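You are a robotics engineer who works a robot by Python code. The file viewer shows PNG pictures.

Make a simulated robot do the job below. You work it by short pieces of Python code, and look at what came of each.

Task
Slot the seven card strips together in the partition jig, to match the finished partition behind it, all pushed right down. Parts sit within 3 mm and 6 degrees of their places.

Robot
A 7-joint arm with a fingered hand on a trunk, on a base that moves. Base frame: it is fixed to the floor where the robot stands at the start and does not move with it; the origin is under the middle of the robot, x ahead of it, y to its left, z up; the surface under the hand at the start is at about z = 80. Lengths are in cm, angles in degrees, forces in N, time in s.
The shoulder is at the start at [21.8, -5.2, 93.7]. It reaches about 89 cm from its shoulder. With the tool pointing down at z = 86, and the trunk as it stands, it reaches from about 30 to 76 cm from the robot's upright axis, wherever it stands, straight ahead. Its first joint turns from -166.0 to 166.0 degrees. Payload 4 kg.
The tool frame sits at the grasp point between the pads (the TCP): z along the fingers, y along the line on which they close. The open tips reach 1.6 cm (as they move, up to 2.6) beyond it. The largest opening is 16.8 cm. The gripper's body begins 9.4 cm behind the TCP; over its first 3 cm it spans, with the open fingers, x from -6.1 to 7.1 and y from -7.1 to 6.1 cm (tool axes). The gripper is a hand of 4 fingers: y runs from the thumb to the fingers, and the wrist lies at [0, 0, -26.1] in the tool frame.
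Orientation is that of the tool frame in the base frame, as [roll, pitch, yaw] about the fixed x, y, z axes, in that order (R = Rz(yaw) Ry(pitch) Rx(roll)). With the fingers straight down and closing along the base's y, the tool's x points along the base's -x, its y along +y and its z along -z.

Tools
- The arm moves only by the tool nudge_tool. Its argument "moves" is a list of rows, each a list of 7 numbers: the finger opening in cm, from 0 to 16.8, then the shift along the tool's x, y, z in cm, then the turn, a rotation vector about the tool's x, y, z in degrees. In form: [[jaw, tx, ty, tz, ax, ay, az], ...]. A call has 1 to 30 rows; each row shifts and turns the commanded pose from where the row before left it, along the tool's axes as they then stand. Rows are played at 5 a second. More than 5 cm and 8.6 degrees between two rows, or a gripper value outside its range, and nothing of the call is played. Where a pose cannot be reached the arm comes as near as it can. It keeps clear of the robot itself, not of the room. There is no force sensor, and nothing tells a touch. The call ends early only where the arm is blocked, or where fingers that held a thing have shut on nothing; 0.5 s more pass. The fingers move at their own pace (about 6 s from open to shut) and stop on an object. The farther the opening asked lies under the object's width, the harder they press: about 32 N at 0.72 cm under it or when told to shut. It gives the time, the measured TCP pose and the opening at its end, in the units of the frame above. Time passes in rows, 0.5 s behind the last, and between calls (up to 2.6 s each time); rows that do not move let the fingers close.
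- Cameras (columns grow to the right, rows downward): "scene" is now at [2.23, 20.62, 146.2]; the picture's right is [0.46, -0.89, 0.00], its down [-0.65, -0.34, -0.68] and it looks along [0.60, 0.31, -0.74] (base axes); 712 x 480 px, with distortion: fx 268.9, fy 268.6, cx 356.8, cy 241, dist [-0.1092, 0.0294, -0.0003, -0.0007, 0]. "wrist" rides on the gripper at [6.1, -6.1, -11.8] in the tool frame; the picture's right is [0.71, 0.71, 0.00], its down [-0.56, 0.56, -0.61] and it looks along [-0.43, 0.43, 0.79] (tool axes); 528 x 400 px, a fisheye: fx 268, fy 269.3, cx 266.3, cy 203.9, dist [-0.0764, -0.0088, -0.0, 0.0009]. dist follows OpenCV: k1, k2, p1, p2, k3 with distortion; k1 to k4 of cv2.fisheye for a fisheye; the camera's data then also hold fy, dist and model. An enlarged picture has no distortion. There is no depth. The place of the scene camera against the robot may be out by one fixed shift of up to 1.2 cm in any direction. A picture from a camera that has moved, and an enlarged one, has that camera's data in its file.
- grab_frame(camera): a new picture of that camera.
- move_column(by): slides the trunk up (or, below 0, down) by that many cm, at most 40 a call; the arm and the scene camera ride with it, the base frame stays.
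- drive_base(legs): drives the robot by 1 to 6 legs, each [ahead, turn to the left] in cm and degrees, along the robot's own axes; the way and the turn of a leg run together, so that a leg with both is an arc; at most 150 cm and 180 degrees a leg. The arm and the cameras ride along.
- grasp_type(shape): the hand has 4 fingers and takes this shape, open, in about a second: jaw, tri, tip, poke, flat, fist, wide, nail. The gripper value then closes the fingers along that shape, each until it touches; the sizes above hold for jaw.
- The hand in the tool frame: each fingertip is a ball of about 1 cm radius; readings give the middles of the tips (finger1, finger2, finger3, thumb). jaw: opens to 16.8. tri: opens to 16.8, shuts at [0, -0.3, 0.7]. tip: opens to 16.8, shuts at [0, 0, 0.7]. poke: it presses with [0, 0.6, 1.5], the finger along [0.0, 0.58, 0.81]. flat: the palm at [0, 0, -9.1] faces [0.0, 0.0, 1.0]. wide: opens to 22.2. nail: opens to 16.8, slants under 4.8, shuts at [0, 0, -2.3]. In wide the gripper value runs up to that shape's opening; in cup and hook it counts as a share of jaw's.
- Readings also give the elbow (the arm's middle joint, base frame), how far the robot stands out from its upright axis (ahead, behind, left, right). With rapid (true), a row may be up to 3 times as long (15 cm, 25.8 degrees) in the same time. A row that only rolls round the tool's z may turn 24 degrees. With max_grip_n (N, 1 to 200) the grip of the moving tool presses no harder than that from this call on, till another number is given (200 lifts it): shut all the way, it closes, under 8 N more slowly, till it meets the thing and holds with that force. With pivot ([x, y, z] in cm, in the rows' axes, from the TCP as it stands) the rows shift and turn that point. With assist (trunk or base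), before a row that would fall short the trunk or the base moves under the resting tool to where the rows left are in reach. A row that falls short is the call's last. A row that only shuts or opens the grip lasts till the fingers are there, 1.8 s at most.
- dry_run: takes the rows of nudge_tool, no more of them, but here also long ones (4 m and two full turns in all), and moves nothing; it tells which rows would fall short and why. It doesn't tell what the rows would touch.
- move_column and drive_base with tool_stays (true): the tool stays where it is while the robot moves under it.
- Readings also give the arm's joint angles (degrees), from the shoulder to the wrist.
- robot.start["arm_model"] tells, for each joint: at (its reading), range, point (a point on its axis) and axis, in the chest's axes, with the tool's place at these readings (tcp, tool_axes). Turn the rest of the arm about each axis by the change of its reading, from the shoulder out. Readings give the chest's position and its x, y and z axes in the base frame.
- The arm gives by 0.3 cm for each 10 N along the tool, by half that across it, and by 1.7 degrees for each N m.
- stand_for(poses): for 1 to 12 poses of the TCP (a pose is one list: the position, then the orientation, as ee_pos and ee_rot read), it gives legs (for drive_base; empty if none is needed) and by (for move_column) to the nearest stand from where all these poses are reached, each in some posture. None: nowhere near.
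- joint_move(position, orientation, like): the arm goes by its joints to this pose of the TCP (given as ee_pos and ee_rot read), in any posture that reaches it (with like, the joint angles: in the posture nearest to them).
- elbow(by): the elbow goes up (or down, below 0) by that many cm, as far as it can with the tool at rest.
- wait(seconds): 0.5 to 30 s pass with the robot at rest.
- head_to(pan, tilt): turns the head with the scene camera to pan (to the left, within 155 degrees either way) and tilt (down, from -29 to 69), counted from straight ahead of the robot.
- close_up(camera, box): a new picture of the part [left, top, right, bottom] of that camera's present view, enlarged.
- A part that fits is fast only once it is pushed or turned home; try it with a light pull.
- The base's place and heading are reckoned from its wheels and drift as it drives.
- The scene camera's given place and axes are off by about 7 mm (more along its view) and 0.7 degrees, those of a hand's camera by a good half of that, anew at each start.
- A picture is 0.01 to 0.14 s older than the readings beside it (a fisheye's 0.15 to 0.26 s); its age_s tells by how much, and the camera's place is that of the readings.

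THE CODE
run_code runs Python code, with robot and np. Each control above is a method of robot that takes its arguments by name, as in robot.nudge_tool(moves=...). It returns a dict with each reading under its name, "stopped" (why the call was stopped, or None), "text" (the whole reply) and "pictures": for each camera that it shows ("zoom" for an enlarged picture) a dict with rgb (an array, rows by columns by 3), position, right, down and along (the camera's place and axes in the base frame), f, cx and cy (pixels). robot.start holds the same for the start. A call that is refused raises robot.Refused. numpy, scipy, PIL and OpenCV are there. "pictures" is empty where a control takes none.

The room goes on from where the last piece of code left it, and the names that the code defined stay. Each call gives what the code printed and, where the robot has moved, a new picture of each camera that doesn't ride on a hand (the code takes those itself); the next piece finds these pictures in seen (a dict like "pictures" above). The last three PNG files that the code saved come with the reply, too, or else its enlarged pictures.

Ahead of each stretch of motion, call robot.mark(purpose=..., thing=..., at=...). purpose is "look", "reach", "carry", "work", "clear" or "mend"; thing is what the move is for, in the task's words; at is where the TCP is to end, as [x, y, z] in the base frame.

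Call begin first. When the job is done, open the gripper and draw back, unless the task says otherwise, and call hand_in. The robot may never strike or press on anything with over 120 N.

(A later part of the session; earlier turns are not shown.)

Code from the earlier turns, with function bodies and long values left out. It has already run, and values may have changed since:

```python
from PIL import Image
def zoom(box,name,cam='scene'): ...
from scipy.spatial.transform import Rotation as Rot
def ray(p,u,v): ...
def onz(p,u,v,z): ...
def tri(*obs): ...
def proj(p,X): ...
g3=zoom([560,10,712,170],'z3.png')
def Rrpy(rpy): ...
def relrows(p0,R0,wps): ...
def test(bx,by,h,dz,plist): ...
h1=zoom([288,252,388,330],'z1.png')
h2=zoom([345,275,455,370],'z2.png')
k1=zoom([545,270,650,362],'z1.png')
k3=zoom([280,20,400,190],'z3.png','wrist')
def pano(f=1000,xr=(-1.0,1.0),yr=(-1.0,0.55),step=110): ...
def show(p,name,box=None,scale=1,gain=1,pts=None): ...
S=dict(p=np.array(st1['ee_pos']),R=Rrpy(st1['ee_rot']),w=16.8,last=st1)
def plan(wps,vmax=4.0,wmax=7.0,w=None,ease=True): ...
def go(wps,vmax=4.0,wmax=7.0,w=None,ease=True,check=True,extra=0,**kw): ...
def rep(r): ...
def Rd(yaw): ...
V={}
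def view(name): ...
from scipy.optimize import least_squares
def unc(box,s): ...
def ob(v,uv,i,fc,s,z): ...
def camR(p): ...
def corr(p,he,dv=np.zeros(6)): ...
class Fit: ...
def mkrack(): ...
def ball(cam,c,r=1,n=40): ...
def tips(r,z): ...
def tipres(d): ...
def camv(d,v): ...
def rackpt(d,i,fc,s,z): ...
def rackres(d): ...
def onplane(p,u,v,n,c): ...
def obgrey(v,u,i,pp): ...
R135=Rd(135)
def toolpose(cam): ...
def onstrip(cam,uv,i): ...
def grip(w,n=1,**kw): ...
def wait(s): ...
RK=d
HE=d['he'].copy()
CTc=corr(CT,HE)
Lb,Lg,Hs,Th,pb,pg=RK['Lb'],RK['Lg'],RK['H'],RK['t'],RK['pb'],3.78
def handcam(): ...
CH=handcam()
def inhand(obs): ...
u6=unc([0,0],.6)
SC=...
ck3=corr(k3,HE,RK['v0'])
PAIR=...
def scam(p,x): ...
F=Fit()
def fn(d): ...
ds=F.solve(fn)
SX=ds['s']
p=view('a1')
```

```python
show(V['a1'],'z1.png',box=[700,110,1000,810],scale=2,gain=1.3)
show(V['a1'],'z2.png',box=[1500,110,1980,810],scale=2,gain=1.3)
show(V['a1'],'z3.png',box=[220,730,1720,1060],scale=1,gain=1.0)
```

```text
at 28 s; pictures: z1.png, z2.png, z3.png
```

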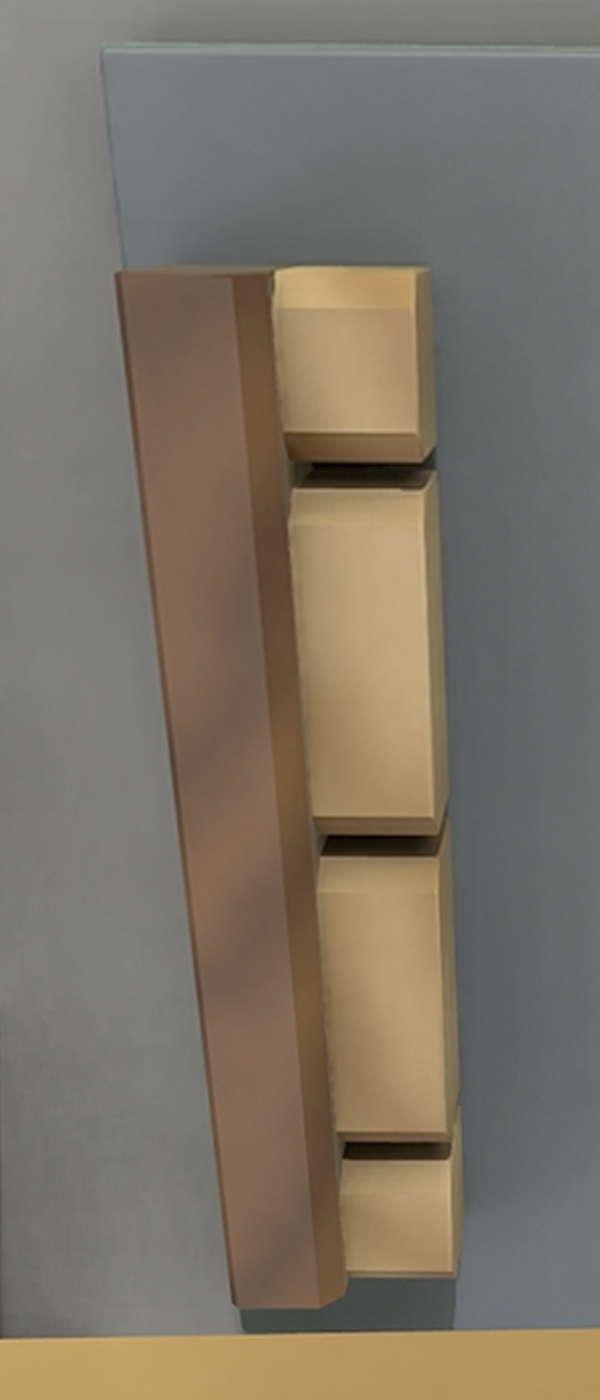

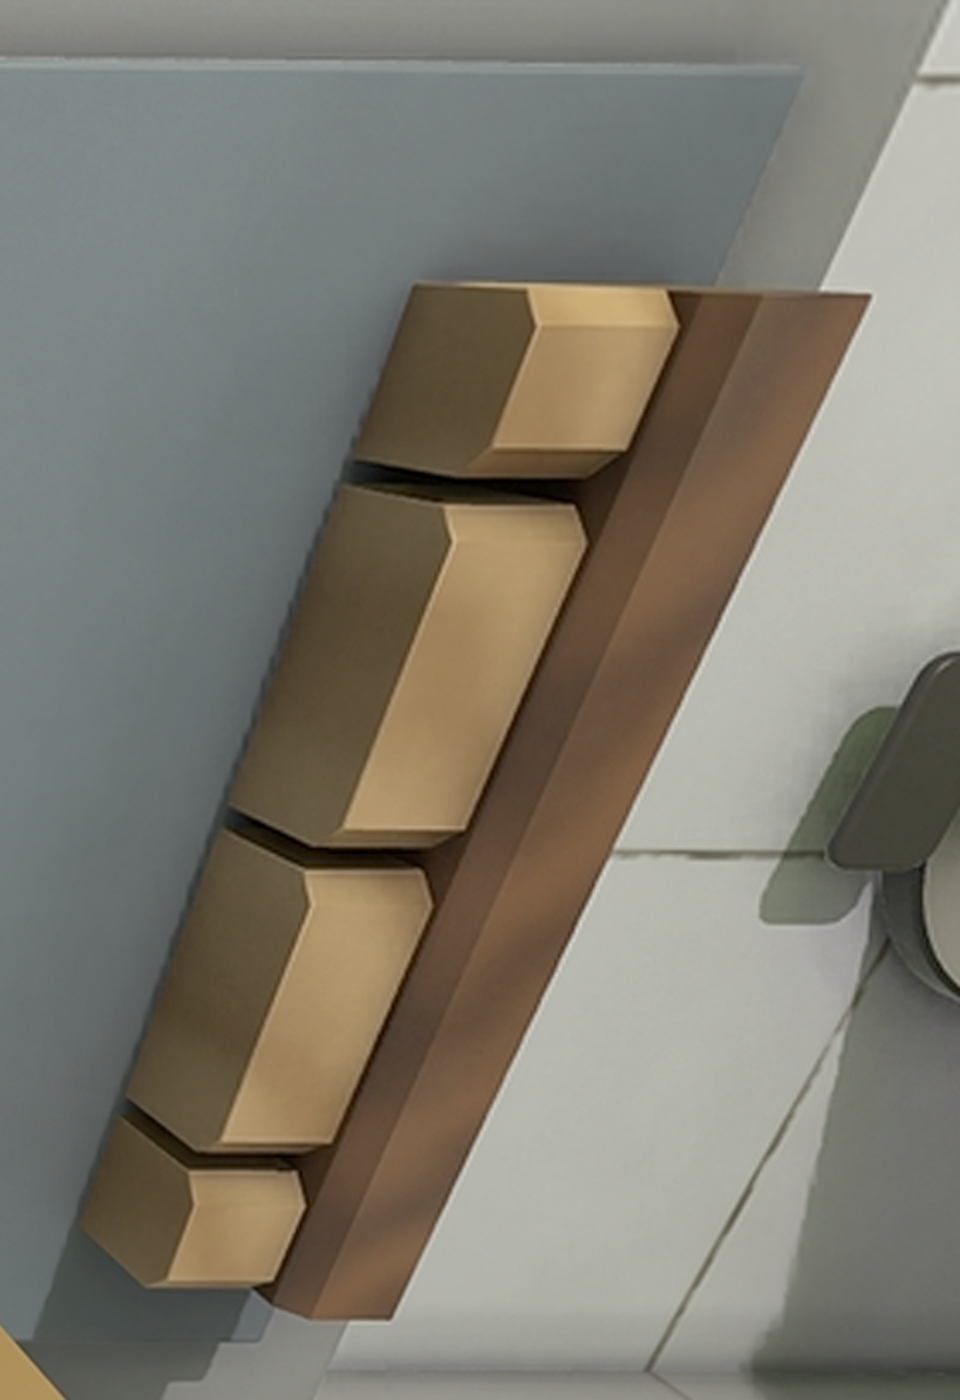

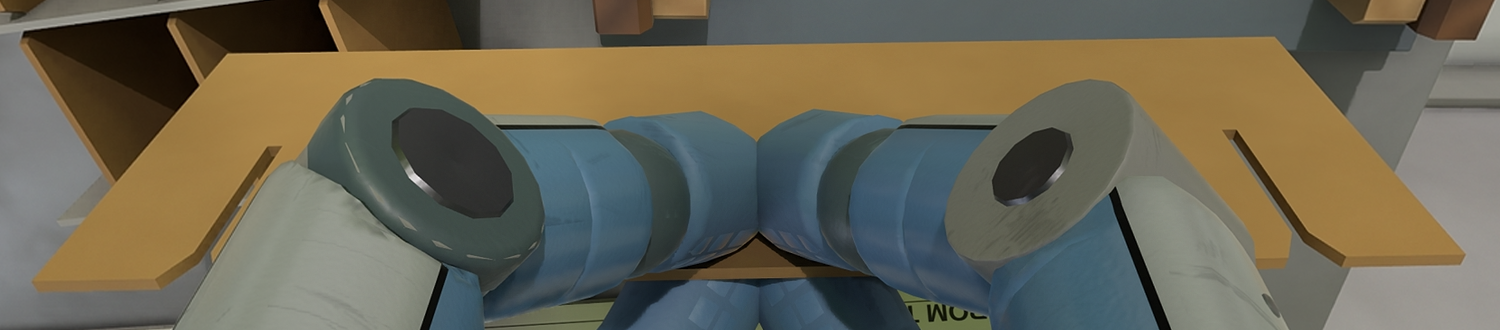

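```python
JO=[]
XL=['-xe','-pg+sw','sw','pg+sw'];XH=['-pg-sw','-sw','pg-sw','xe']
def jt(v,u,side,tooth,**kw):
    # keys: level(b bottom,s shoulder,t top)+ i/o (inner/outer) + n/f (near/far)
    for k,q in kw.items():
        x=(XL if k[2]=='n' else XH)[tooth]
        if k[0]=='t': x+='+cw' if k[2]=='n' else '-cw'
        JO.append((v,u(*q),f"[{x},{side}*y{k[1]},{ {'b':'0','s':'ht-cd','t':'ht'}[k[0]] }]"))
def jp(v,u,q,e): JO.append((v,u(*q),e))
uR=unc([1500,110],2);uL=unc([700,110],2)
jt('a1',uR,1,0,bin=(414,285),bif=(355,459),tin=(537,324),tif=(493,447),ton=(680,327),tof=(625,450),sin=(528,287),sif=(463,477))
jt('a1',uR,1,1,bin=(342,484),bif=(229,805),sin=(445,503),sif=(311,846),tin=(452,540),tif=(344,828),ton=(587,543),tof=(465,831),son=(577,505))
jt('a1',uR,1,2,bin=(225,828),bif=(127,1096),sin=(305,867),sif=(195,1150),tin=(311,903),tif=(221,1142),ton=(433,905),tof=(331,1144),son=(424,869))
jt('a1',uR,1,3,bin=(122,1115),bif=(82,1225),sin=(190,1169),tin=(195,1203),tif=(164,1283),ton=(305,1205),tof=(270,1284),son=(297,1171))
jt('a1',uL,-1,0,tin=(416,310),tif=(420,433),ton=(277,308),tof=(285,432),sin=(417,268))
jt('a1',uL,-1,1,tin=(423,527),tif=(434,818),ton=(291,526),tof=(312,816),sin=(423,489))
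jt('a1',uL,-1,2,tin=(437,893),tif=(446,1134),ton=(318,891),tof=(336,1132),sin=(437,855))
jt('a1',uL,-1,3,tin=(449,1195),tif=(452,1273),sin=(449,1160))
for u,s,qs in [(uR,1,[(872,295),(391,1319),(762,294),(313,1318),(803,70)]),(uL,-1,[(117,272),(233,1305),(231,274),(319,1308),(103,48)])]:
    for q,e_ in zip(qs,['[-xe,%d*y2,hs]','[xe,%d*y2,hs]','[-xe,%d*y1,hs]','[xe,%d*y1,hs]','[-xp,%d*yp,0]']): jp('a1',u,q,e_%s)
def jigpt(d,X): return d['jo']+Rot.from_euler('z',d['jyaw'],degrees=True).apply(X)
_cc={}
def ev(e,d):
    if e not in _cc: _cc[e]=compile(e,'e','eval')
    return eval(_cc[e],{},d)
def jigres(d):
    out=np.zeros((len(JO),2));X=jigpt(d,np.array([ev(o[2],d) for o in JO],float));vs=np.array([o[0] for o in JO]);U=np.array([o[1] for o in JO])
    for v in set(vs): m=vs==v;out[m]=proj(corr(V[v],HE,d[v]),X[m])-U[m]
    return out
def fitjig(verbose=True):
    global JG,FJ
    F=Fit()
    for v in sorted(set(o[0] for o in JO)): F.add(v,np.zeros(6),[.08,.08,.05,.1,.1,.12])
    for n,v,s in [('jo',[41,97,80.3],5),('jyaw',3,5),('pg',3.78,.02),('sw',.13,.2),('cw',.35,.3),('cd',.6,.5),('ht',2.5,1),('hs',3,1),('xe',5.7,1),('yi',9,1),('yo',10.4,1),('y1',11,1),('y2',12,1),('xp',7.5,1),('yp',12.5,1)]: F.add(n,v,s)
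    JG=F.solve(jigres);FJ=F
    if verbose:
        for k in JG: print(k,np.round(JG[k],3),np.round(F.sd[k],3))
    print('rms',np.sqrt((F.res**2).mean()),'max',np.abs(F.res).max(),JO[np.abs(F.res).max(1).argmax()])
fitjig()
def longobs(u,bl,br,tl,tlb,tr,trb,sl=None,sr=None):
    o=[(bl,[-Th/2,-Lb,0]),(br,[-Th/2,Lb,0]),(tl,[-Th/2,-Lb,Hs]),(tlb,[Th/2,-Lb,Hs]),(tr,[-Th/2,Lb,Hs]),(trb,[Th/2,Lb,Hs]),(sl,[-Th/2,-1.5*pb,Hs/2]),(sr,[-Th/2,1.5*pb,Hs/2])]
    return [(u(*q),X) for q,X in o if q]
uS=unc([220,730],1)
IH=inhand(longobs(uS,(227,54),(1274,37),(32,281),(37,291),(1466,254),(1462,264),(274,146),(1229,130)))
```

```text
a1 [-0.   -0.   -0.   -0.03  0.08  0.  ] [0.08 0.08 0.05 0.07 0.06 0.12]
jo [42.19 98.06 81.12] [0.09 0.1  0.16]
jyaw 2.549 0.121
pg 3.781 0.02
sw 0.127 0.005
cw 0.294 0.006
cd 0.429 0.016
ht 2.539 0.024
hs 3.068 0.034
xe 5.568 0.03
yi 8.967 0.048
yo 10.414 0.056
y1 10.766 0.059
y2 11.89 0.065
xp 7.416 0.041
yp 12.341 0.068
rms 0.7907202952275986 max 3.522279100800006 ('a1', (1731.25, 348.25), '[-pg-sw,1*yi,ht-cd]')
in hand [ 0.13 -0.    0.31 -1.14  1.51  0.29] sd [0.01 0.03 0.01 0.16 0.13 0.12] max res 3.121909125277398
at 28 s; pictures: none, as the robot has not moved
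```

```python
def Rz(a): return Rot.from_euler('z',a,degrees=True)
def tool_for(IH,xy,lift,turn=0):
    Rs=Rz(JG['jyaw']+turn);top=jigpt(JG,[xy[0],xy[1],Hs+lift])
    Rh=Rs*Rot.from_rotvec(IH[3:],degrees=True).inv()
    return top-Rh.apply(IH[:3]),Rh*R135
tp,tR=tool_for(IH,(pg,0),3.9);print(tp)
r=go([(tp+[0,-1,2.5],tR),(tp,tR)],vmax=2.5)
p=view('a2');show(p,'z1.png',scale=.6)
```

```text
[45.84 98.23 91.6 ]
t 29.4 stopped None pos [46.05, 98.05, 91.68] rot [177.8, 0.0, 137.4] err [ 0.21 -0.18  0.08] [ 0.41 -0.03  0.15] w 0.63 
  joints [-33.9, -24.8, 31.3, 91.3, 1.5, 55.4, 20.9] trunk [-58.0, 1.0] base [12.28, 44.61, 11.0] 
  tips [[1.08, -0.02, 0.55], [0.06, 0.99, 0.55], [-1.05, 0.07, 0.48], [0.0, -1.12, 0.6]]
at 29 s; pictures: scene, z1.png
```

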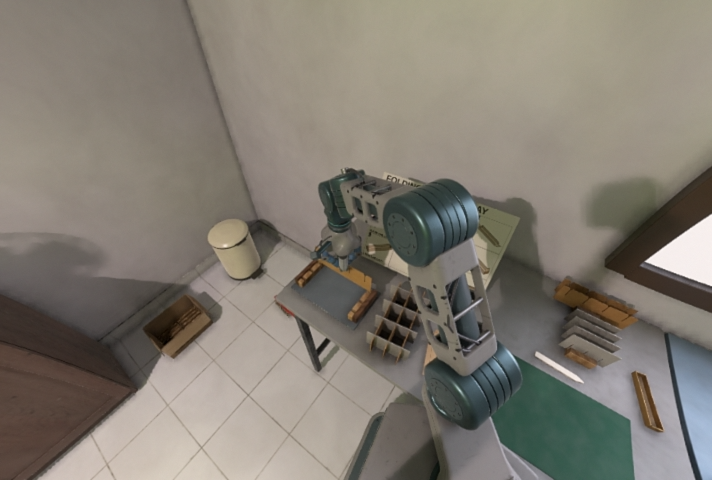

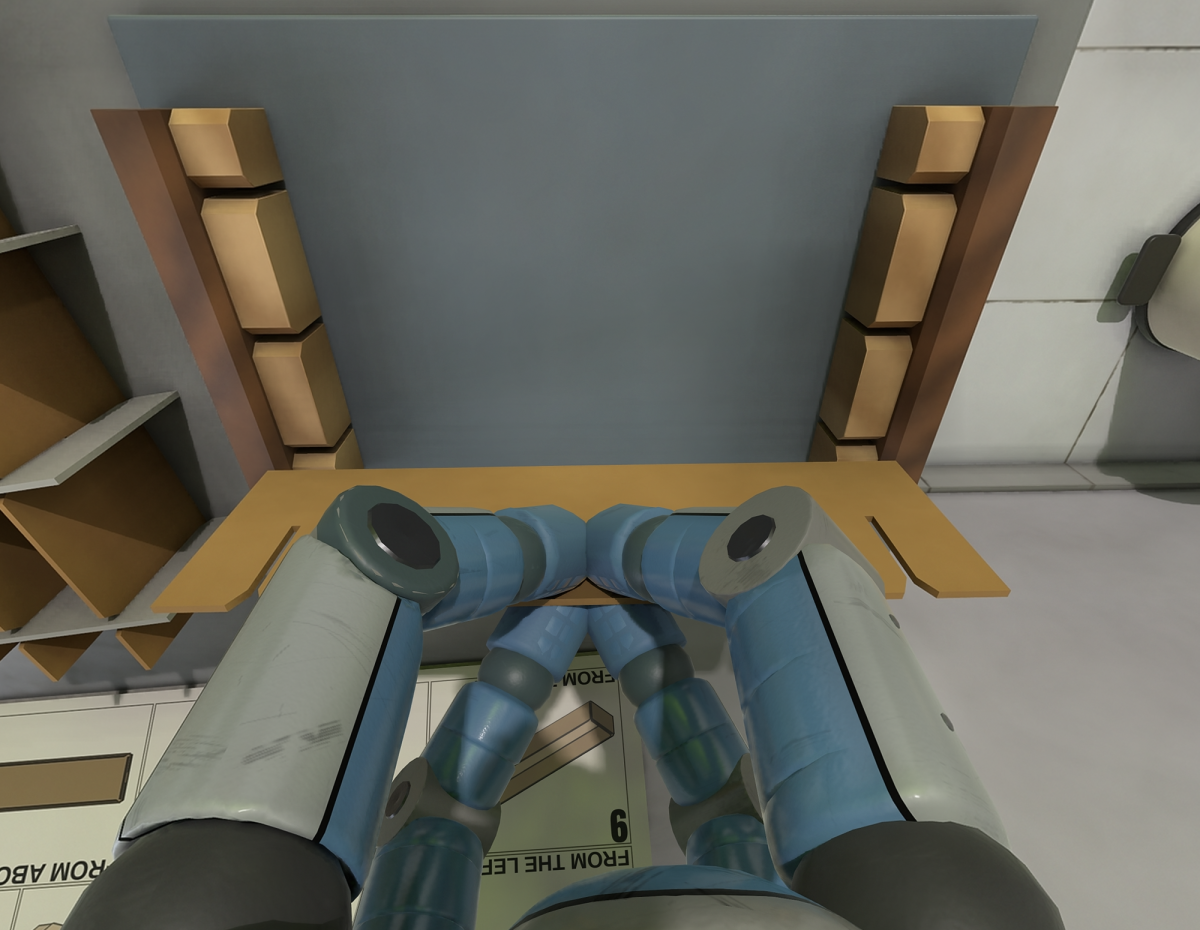

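```python
show(V['a2'],'z1.png',box=[130,0,660,830],scale=1.6,gain=1.3)
show(V['a2'],'z2.png',box=[1290,0,1820,830],scale=1.6,gain=1.3)
def ends(p,name,bl=[220,750,540,1050],br=[1400,750,1720,1050],s=2,gain=1.1):
    show(p,'_a.png',box=bl,scale=s,gain=gain);show(p,'_b.png',box=br,scale=s,gain=gain)
    im=np.hstack([np.array(Image.open('_a.png')),np.array(Image.open('_b.png'))]);import os;os.remove('_a.png');os.remove('_b.png');Image.fromarray(im).save(name)
    W=(bl[2]-bl[0])*s
    return lambda x,y: unc(bl,s)(x,y) if x<W else unc(br,s)(x-W,y)
uE=ends(V['a2'],'z3.png')
```

```text
at 29 s; pictures: z1.png, z2.png, z3.png
```

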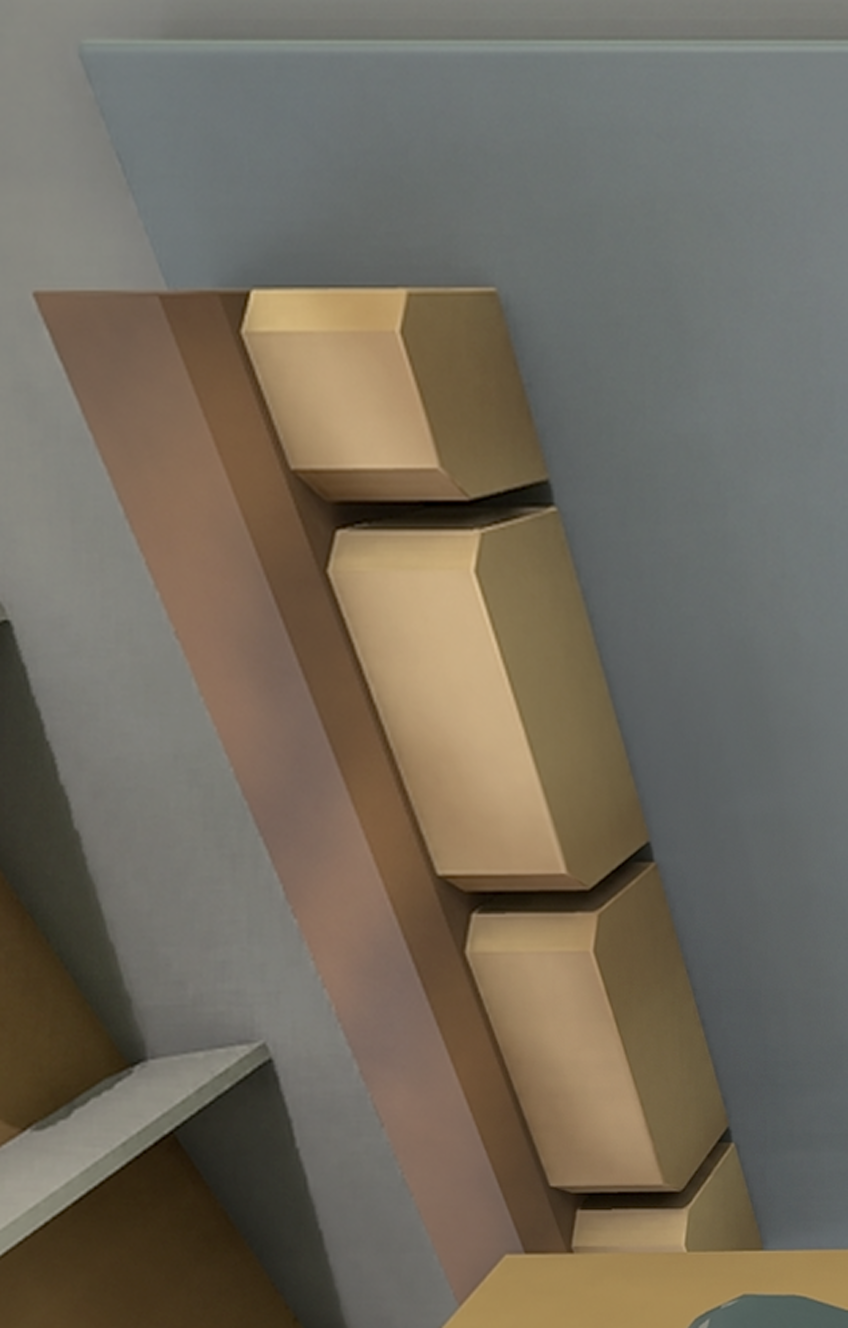

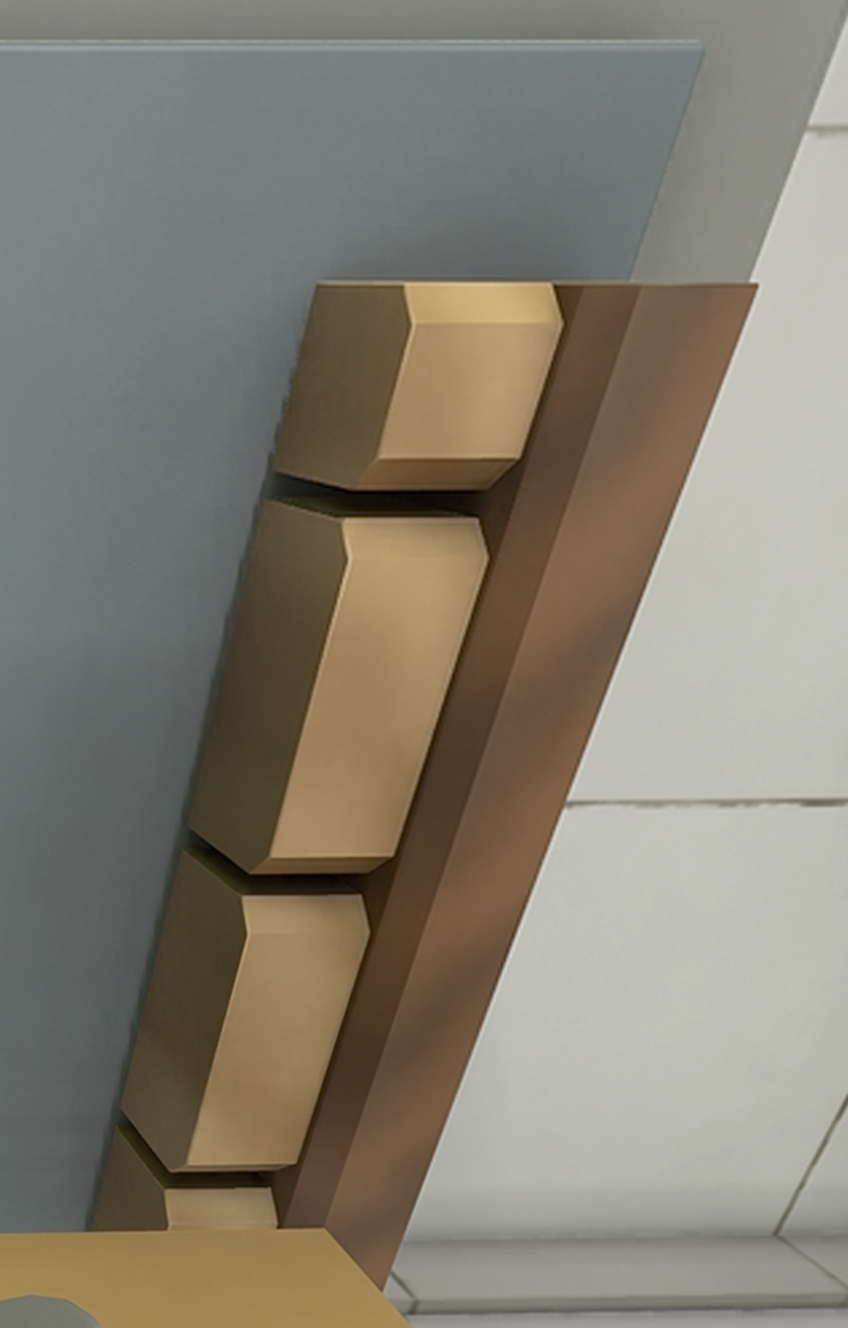

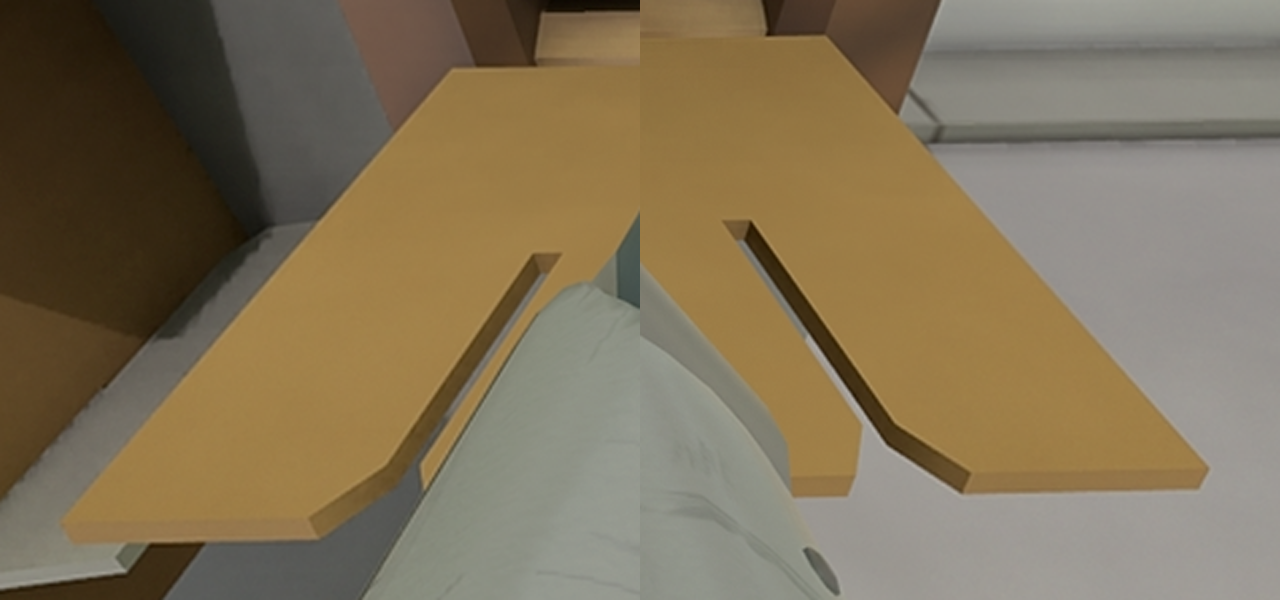

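```python
uL=unc([130,0],1.6);uR=unc([1290,0],1.6)
jt('a2',uL,-1,0,bin=(496,289),bif=(548,481),sin=(407,290),son=(250,291),tin=(401,331),ton=(242,332),tif=(439,467),tof=(293,469),sif=(471,499))
jt('a2',uL,-1,1,bin=(554,507),bif=(648,842),sin=(481,528),son=(336,530),tin=(475,570),ton=(328,571),tif=(564,873),tof=(438,875),sif=(589,890))
jt('a2',uL,-1,2,bin=(654,862),bif=(727,1127),sin=(598,911),son=(472,913),tin=(594,950),ton=(467,952),tif=(661,1186),tof=(550,1187))
jt('a2',uL,-1,3,bin=(732,1143),sin=(687,1208),son=(577,1210))
jt('a2',uR,1,0,bin=(318,282),bif=(275,470),sin=(405,283),son=(553,284),tin=(412,323),ton=(562,323),tif=(378,458),tof=(518,458),sif=(352,489))
jt('a2',uR,1,1,bin=(268,497),bif=(190,827),sin=(343,517),son=(480,518),tin=(349,558),ton=(488,558),tif=(272,857),tof=(393,856),sif=(250,873))
jt('a2',uR,1,2,bin=(186,848),bif=(122,1110),sin=(242,895),son=(362,895),tin=(247,933),ton=(369,932),tif=(187,1165),tof=(295,1164))
jt('a2',uR,1,3,bin=(119,1125),sin=(166,1188),son=(272,1188))
for u,s,qs in [(uR,1,[(758,284),(640,285),(703,46)]),(uL,-1,[(33,292),(158,293),(81,47)])]:
    for q,e_ in zip(qs,['[-xe,%d*y2,hs]','[-xe,%d*y1,hs]','[-xp,%d*yp,0]']): jp('a2',u,q,e_%s)
fitjig()
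def longobs(u,bl,br,tl,tlb,tr,trb,sl=None,sr=None):
    o=[(bl,[-Th/2,-Lb,0]),(br,[-Th/2,Lb,0]),(tl,[-Th/2,-Lb,Hs]),(tlb,[Th/2,-Lb,Hs]),(tr,[-Th/2,Lb,Hs]),(trb,[Th/2,Lb,Hs])]
    return [(u(*q),X) for q,X in o if q]
IH=inhand(longobs(uE,(452,69),(826,36),(62,521),(71,542),(1210,468),(1201,489)))
Ri=Rot.from_rotvec(IH[3:],degrees=True);n_=Ri.apply([1,0,0])
for q in [(533,254),(562,254),(722,221),(751,220),(387,462),(310,518),(893,423),(971,472),(862,425)]:
    print(q,Ri.inv().apply(onplane(CH,*uE(*q),n_,n_@IH[:3]-Th/2)-IH[:3])+[0,0,Hs])
def injig(X): return Rz(-JG['jyaw']).apply(np.array(X)-JG['jo'])
def strip_in_jig(v,IH,L):
    pt,Rt=toolpose(corr(V[v],HE,JG[v]));Rh=Rt*R135.inv();Ri=Rot.from_rotvec(IH[3:],degrees=True)
    C=injig(pt+Rh.apply(IH[:3]+Ri.apply([[0,-L,-Hs],[0,L,-Hs],[0,-L,0],[0,L,0]])))
    print('corners in jig\n',C);return pt,Rt
pt,Rt=strip_in_jig('a2',IH,Lb)
ca=corr(V['a2'],HE,JG['a2']);jx=Rz(JG['jyaw']).apply([1,0,0])
print('stop shoulder',[injig(onz(ca,*q,JG['jo'][2]+JG['hs']-JG['cd'])) for q in [uL(220,293),uR(583,286)]])
```

```text
a1 [ 0.11  0.01 -0.01 -0.    0.04 -0.  ] [0.06 0.06 0.04 0.06 0.06 0.09]
a2 [-0.11 -0.01  0.01  0.03  0.05 -0.03] [0.06 0.06 0.04 0.05 0.06 0.09]
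jo [42.32 98.08 81.11] [0.07 0.06 0.12]
jyaw 2.546 0.085
pg 3.785 0.017
sw 0.125 0.003
cw 0.299 0.003
cd 0.429 0.009
ht 2.523 0.017
hs 3.053 0.028
xe 5.571 0.026
yi 8.974 0.042
yo 10.428 0.048
y1 10.773 0.051
y2 11.894 0.057
xp 7.417 0.035
yp 12.333 0.058
rms 0.7493861114257873 max 3.551417474177015 ('a1', (1731.25, 348.25), '[-pg-sw,1*yi,ht-cd]')
in hand [ 0.12 -0.01  0.32 -1.22  1.4   0.22] sd [0.01 0.03 0.01 0.17 0.14 0.13] max res 1.7886030116262646
(533, 254) [-0.11 -8.33  3.42]
(562, 254) [-0.11 -8.08  3.43]
(722, 221) [-0.11  8.08  3.4 ]
(751, 220) [-0.11  8.34  3.4 ]
(387, 462) [-0.11 -8.35  6.29]
(310, 518) [-0.11 -8.62  6.93]
(893, 423) [-0.11  8.32  6.31]
(971, 472) [-0.11  8.64  6.91]
(862, 425) [-0.11  8.08  6.32]
corners in jig
 [[  3.71 -10.55   3.96]
 [  3.67  10.28   4.04]
 [  3.7  -10.57  10.86]
 [  3.66  10.26  10.94]]
stop shoulder [array([ -5.56, -10.46,   2.62]), array([-5.55, 10.46,  2.62])]
at 29 s; pictures: none, as the robot has not moved
```

```python
def servo(pt,Rt,IH,xy,lifts,turn=0,gain=1):
    out=[]
    for l in lifts:
        tp,tR=tool_for(IH,xy,l,turn)
        out.append((S['p']+tp-pt,Rot.from_rotvec(gain*(tR*Rt.inv()).as_rotvec())*S['R']))
    return out
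wp=servo(pt,Rt,IH,(pg,0),[3.3,1.5])
r=go(wp,vmax=0.6)
p=view('a3');show(p,'z1.png',scale=.6);uE=ends(p,'z2.png')
```

```text
t 31.1 stopped None pos [46.06, 98.25, 89.27] rot [178.2, 0.3, 137.1] err [ 0.13 -0.14  0.17] [ 0.14 -0.06 -0.04] w 0.62 
  joints [-34.0, -24.5, 34.7, 91.3, 1.5, 52.6, 21.1] trunk [-58.0, 1.0] base [12.28, 44.61, 11.0] 
  tips [[1.08, -0.02, 0.55], [0.06, 0.99, 0.55], [-1.05, 0.07, 0.48], [0.0, -1.12, 0.6]]
at 31 s; pictures: scene, z1.png, z2.png
```

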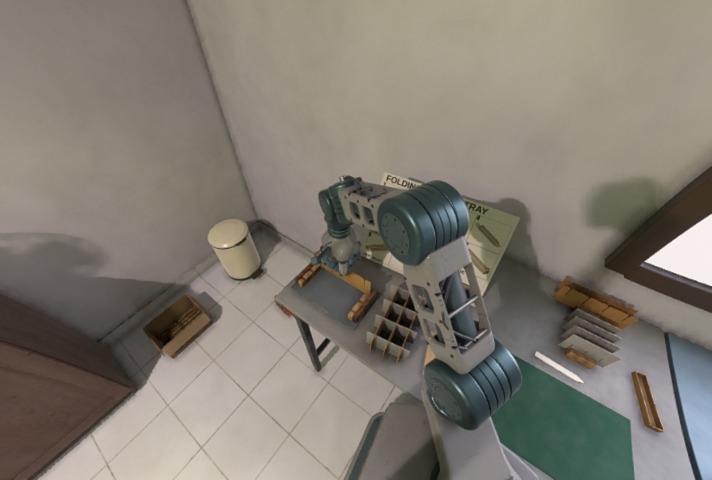

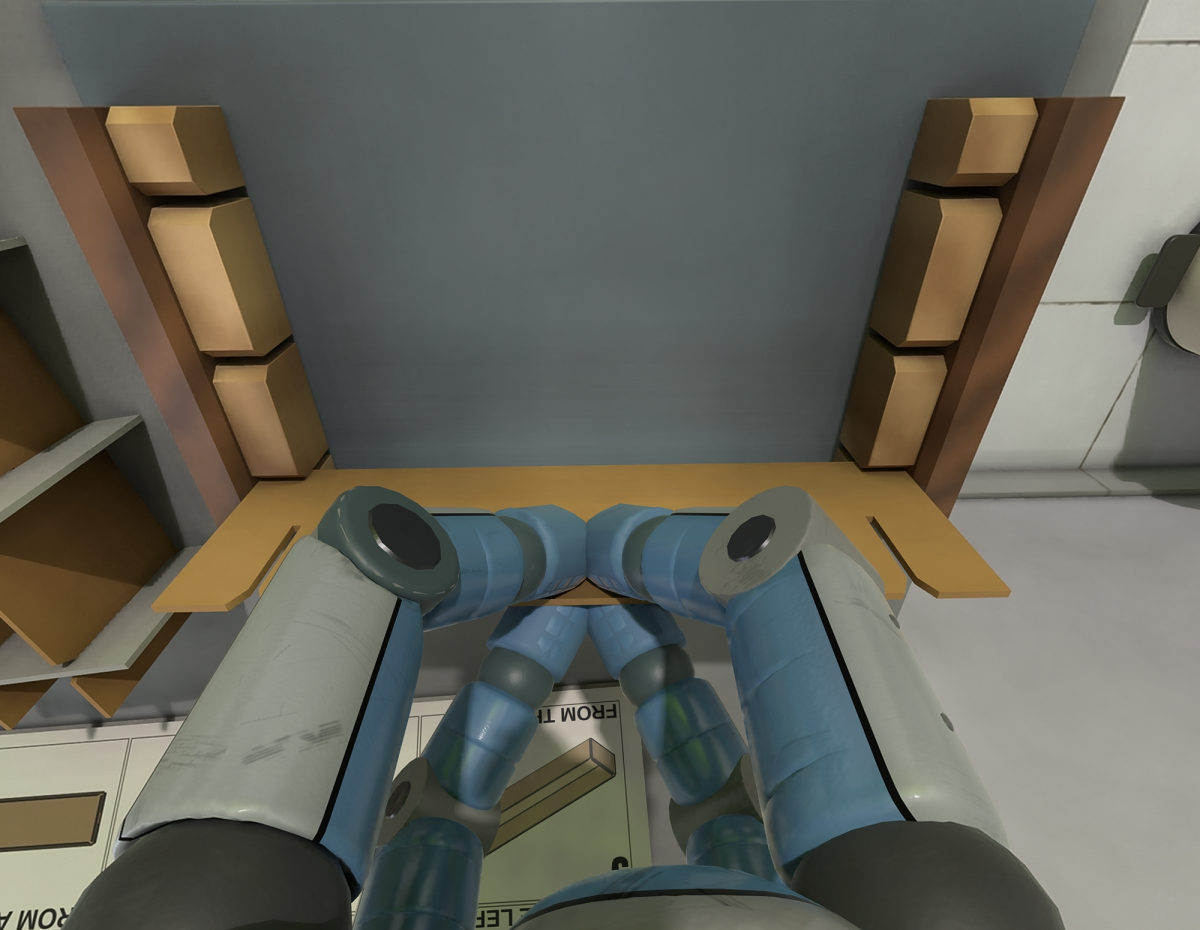

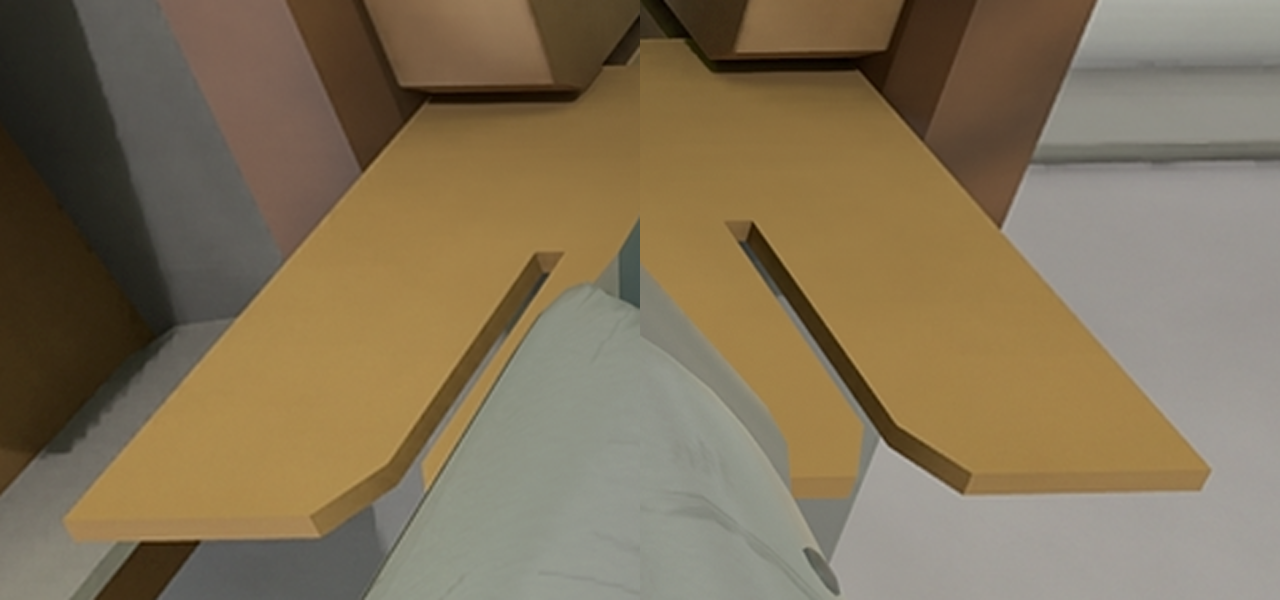

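```python
robot.mark(purpose='work',thing='first long card strip',at=[46.0,98.3,87.6])
r=go([(S['p']+[0,0,-1.9],S['R'])],vmax=0.7)
p=view('a4');show(p,'z1.png',scale=.6);uE=ends(p,'z2.png',bl=[220,700,600,1050],br=[1340,700,1720,1050])
```

```text
t 32.4 stopped None pos [46.09, 98.24, 87.58] rot [178.1, 0.1, 137.1] err [ 0.16 -0.15  0.38] [ 0.35  0.02 -0.03] w 0.64 
  joints [-34.0, -24.7, 36.4, 92.0, 1.5, 49.9, 21.3] trunk [-58.0, 1.0] base [12.28, 44.61, 11.0] 
  tips [[1.08, -0.02, 0.55], [0.06, 0.99, 0.55], [-1.05, 0.07, 0.48], [-0.05, -1.03, 0.55]]
at 32 s; pictures: scene, z1.png, z2.png
```

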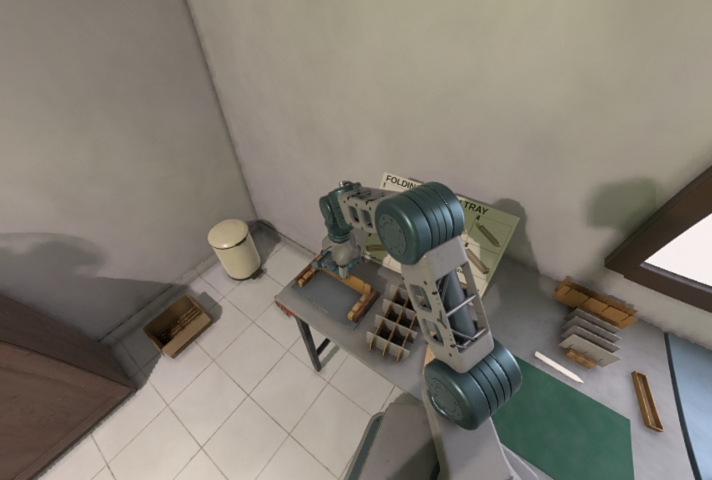

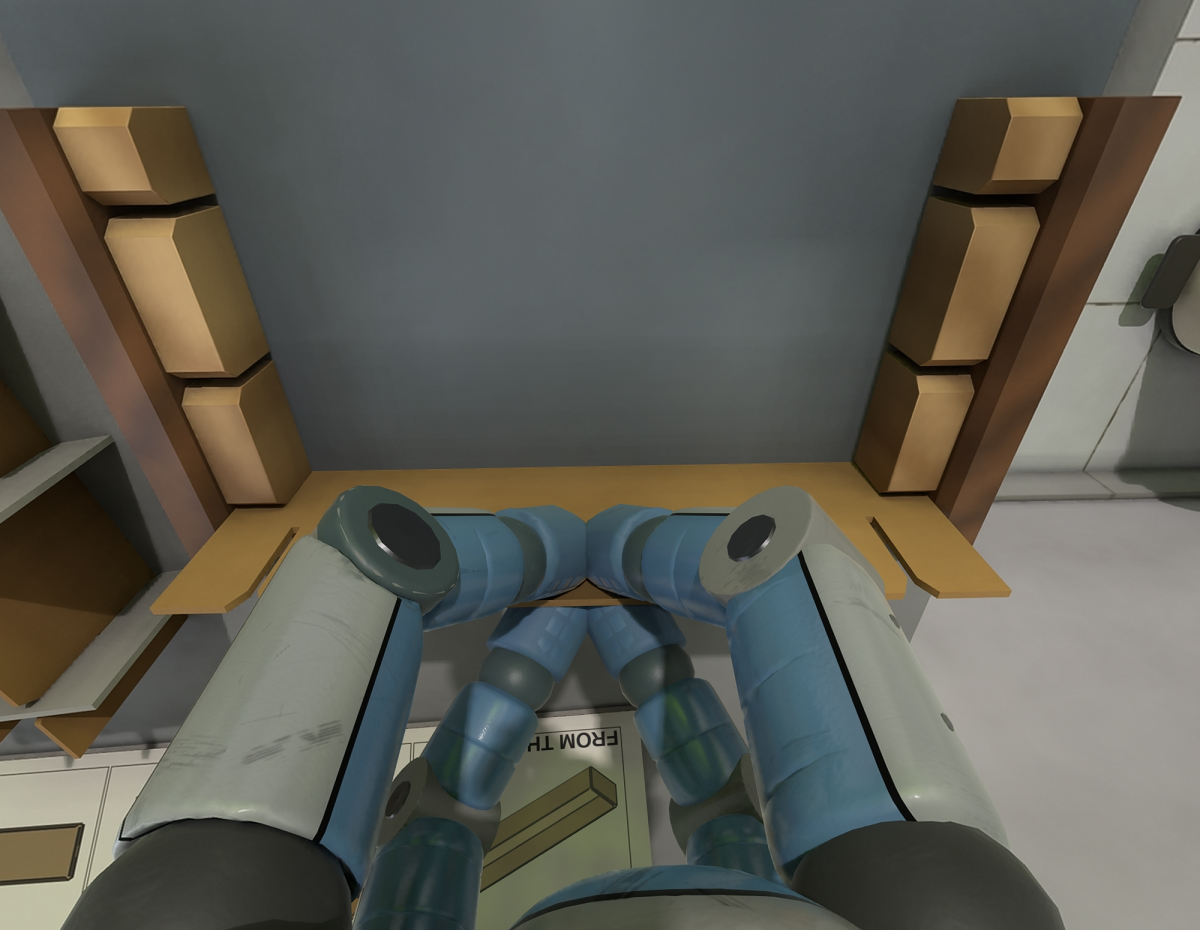

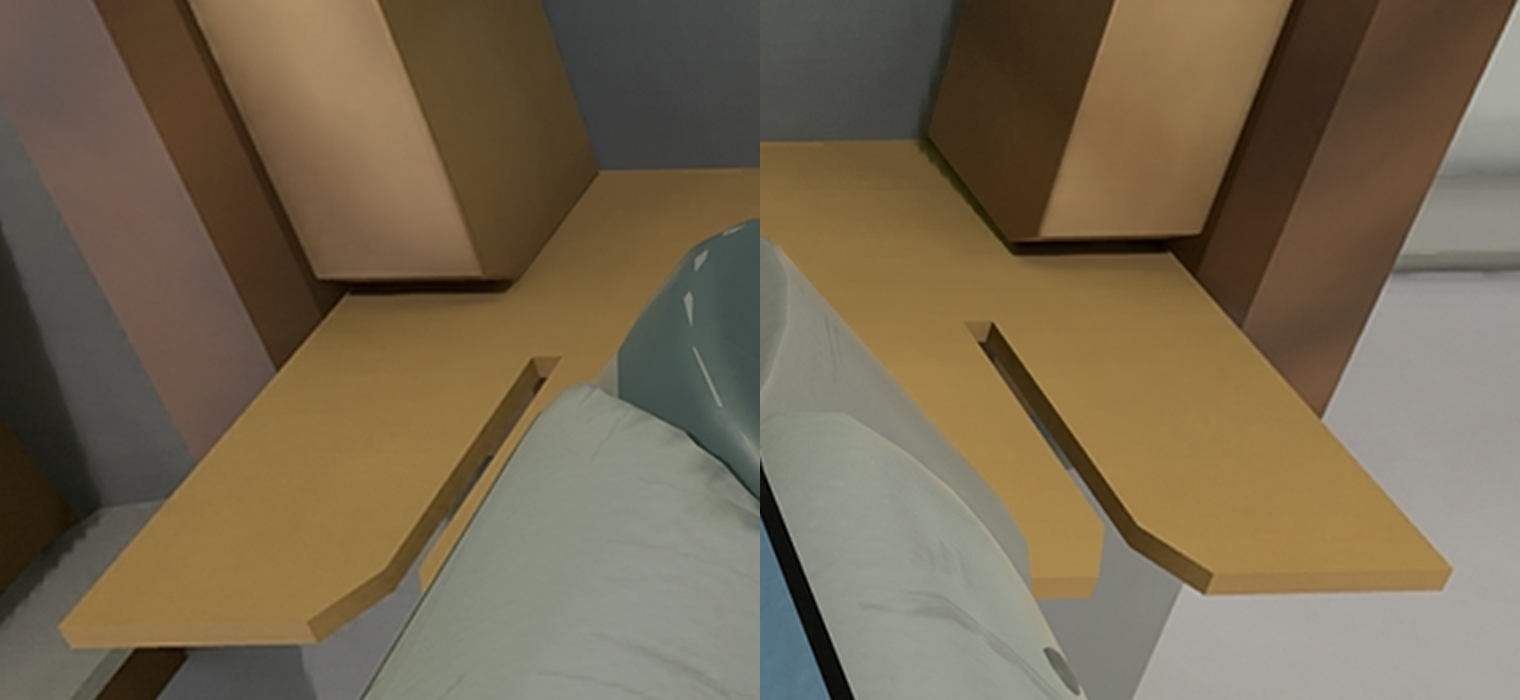

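```python
robot.mark(purpose='clear',thing='first long card strip',at=[46.0,98.3,92])
r=grip(2.6)
zoom([170,120,370,300],'z1.png','wrist');
ax=np.array([-0.3294,0.9442,0]);wc=np.array([45.66,3.11,139.6]);fw=np.array([.9442,.3294,0])
for off in [0,3,5]:
    print(off,[np.round([(onplane(g3,*q,ax,ax@wc+off)-wc)@fw,(onplane(g3,*q,ax,ax@wc+off)-wc)[2]],1) for q in [(505,175),(426,240),(470,120),(590,58),(364,335),(328,415),(497,435)]])
```

```text
t 33.6 stopped None pos [46.0, 98.13, 87.21] rot [178.4, 0.3, 137.1] err [ 0.07 -0.26  0.01] [-0.01  0.08 -0.04] w 2.7 
  joints [-34.0, -24.7, 36.7, 92.1, 1.4, 49.7, 21.3] trunk [-58.0, 1.0] base [12.28, 44.61, 11.0] 
  tips [[2.32, 0.07, 0.59], [-0.02, 2.33, 0.61], [-2.3, -0.04, 0.68], [0.02, -2.27, 0.69]]
0 [array([ 6.6, -1.3]), array([ 8.4, -4.3]), array([10.7, -0.1]), array([6.6, 2.5]), array([ 8.1, -8.6]), array([  6.7, -12.2]), array([-2.5, -8.5])]
3 [array([ 2.5, -0.5]), array([ 4.2, -3.2]), array([6.2, 0.6]), array([2.6, 2.9]), array([ 3.9, -7.1]), array([  2.6, -10.4]), array([-5.7, -7. ])]
5 [array([-0.2, -0. ]), array([ 1.3, -2.5]), array([3.3, 1. ]), array([-0.2,  3.2]), array([ 1.1, -6.1]), array([-0.1, -9.2]), array([-7.8, -6. ])]
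at 34 s; pictures: scene, z1.png
```

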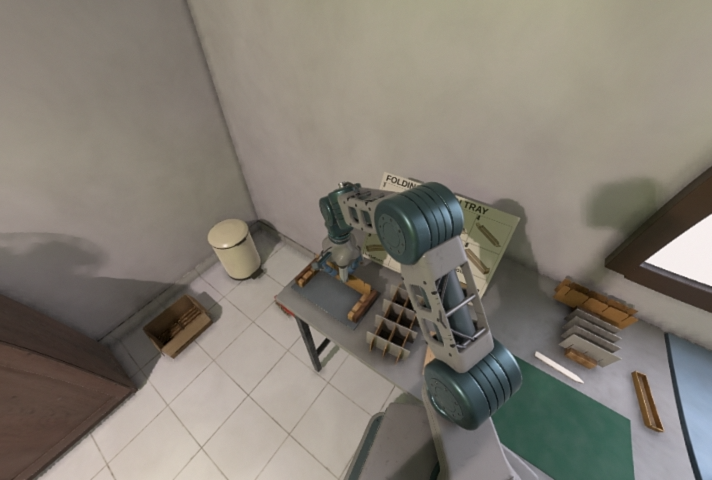

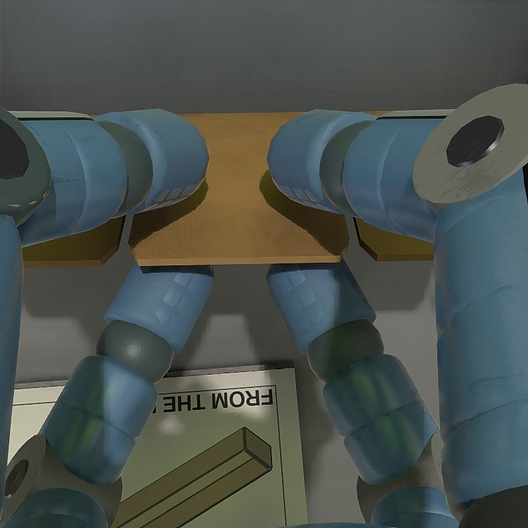

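```python
def rackpose(i,h,lean=0,dx=0):
    R=Rz(RK['yaw'])*Rot.from_euler('y',-lean,degrees=True)*R135
    pin=RK['o']+Rz(RK['yaw']).apply([i*RK['p']+dx,0,RK['H']-h])
    return pin-R.apply([0,0,.65]),R
robot.mark(purpose='reach',thing='second long card strip',at=list(map(float,rackpose(5,1.0,8)[0])))
pp,pR=rackpose(5,-1.9,8)
r=go([(S['p']+[0,0,3.5],S['R']),([46.5,90,94],Rd(137.5)),([50,66,95],Rd(137.5)),([63,41,95],Rd(137.5)),([79,30.5,93.5],pR),(pp,pR)],vmax=4)
p=view('b0');show(p,'z1.png',box=[300,0,1700,1200],gain=1.3)
m1=zoom([288,245,388,330],'z2.png')
```

```text
t 39.1 stopped None pos [83.44, 29.04, 90.86] rot [174.4, 5.8, 137.4] err [ 0.18 -0.44  0.17] [-0.16 -0.06  0.07] w 2.66 
  joints [34.7, -11.2, 42.1, 75.6, -3.5, 54.6, -57.3] trunk [-58.0, 1.0] base [12.28, 44.61, 11.0] 
  tips [[2.24, 0.02, 0.6], [-0.01, 2.21, 0.59], [-2.3, -0.04, 0.68], [0.02, -2.27, 0.69]]
at 39 s; pictures: scene, z1.png, z2.png
```

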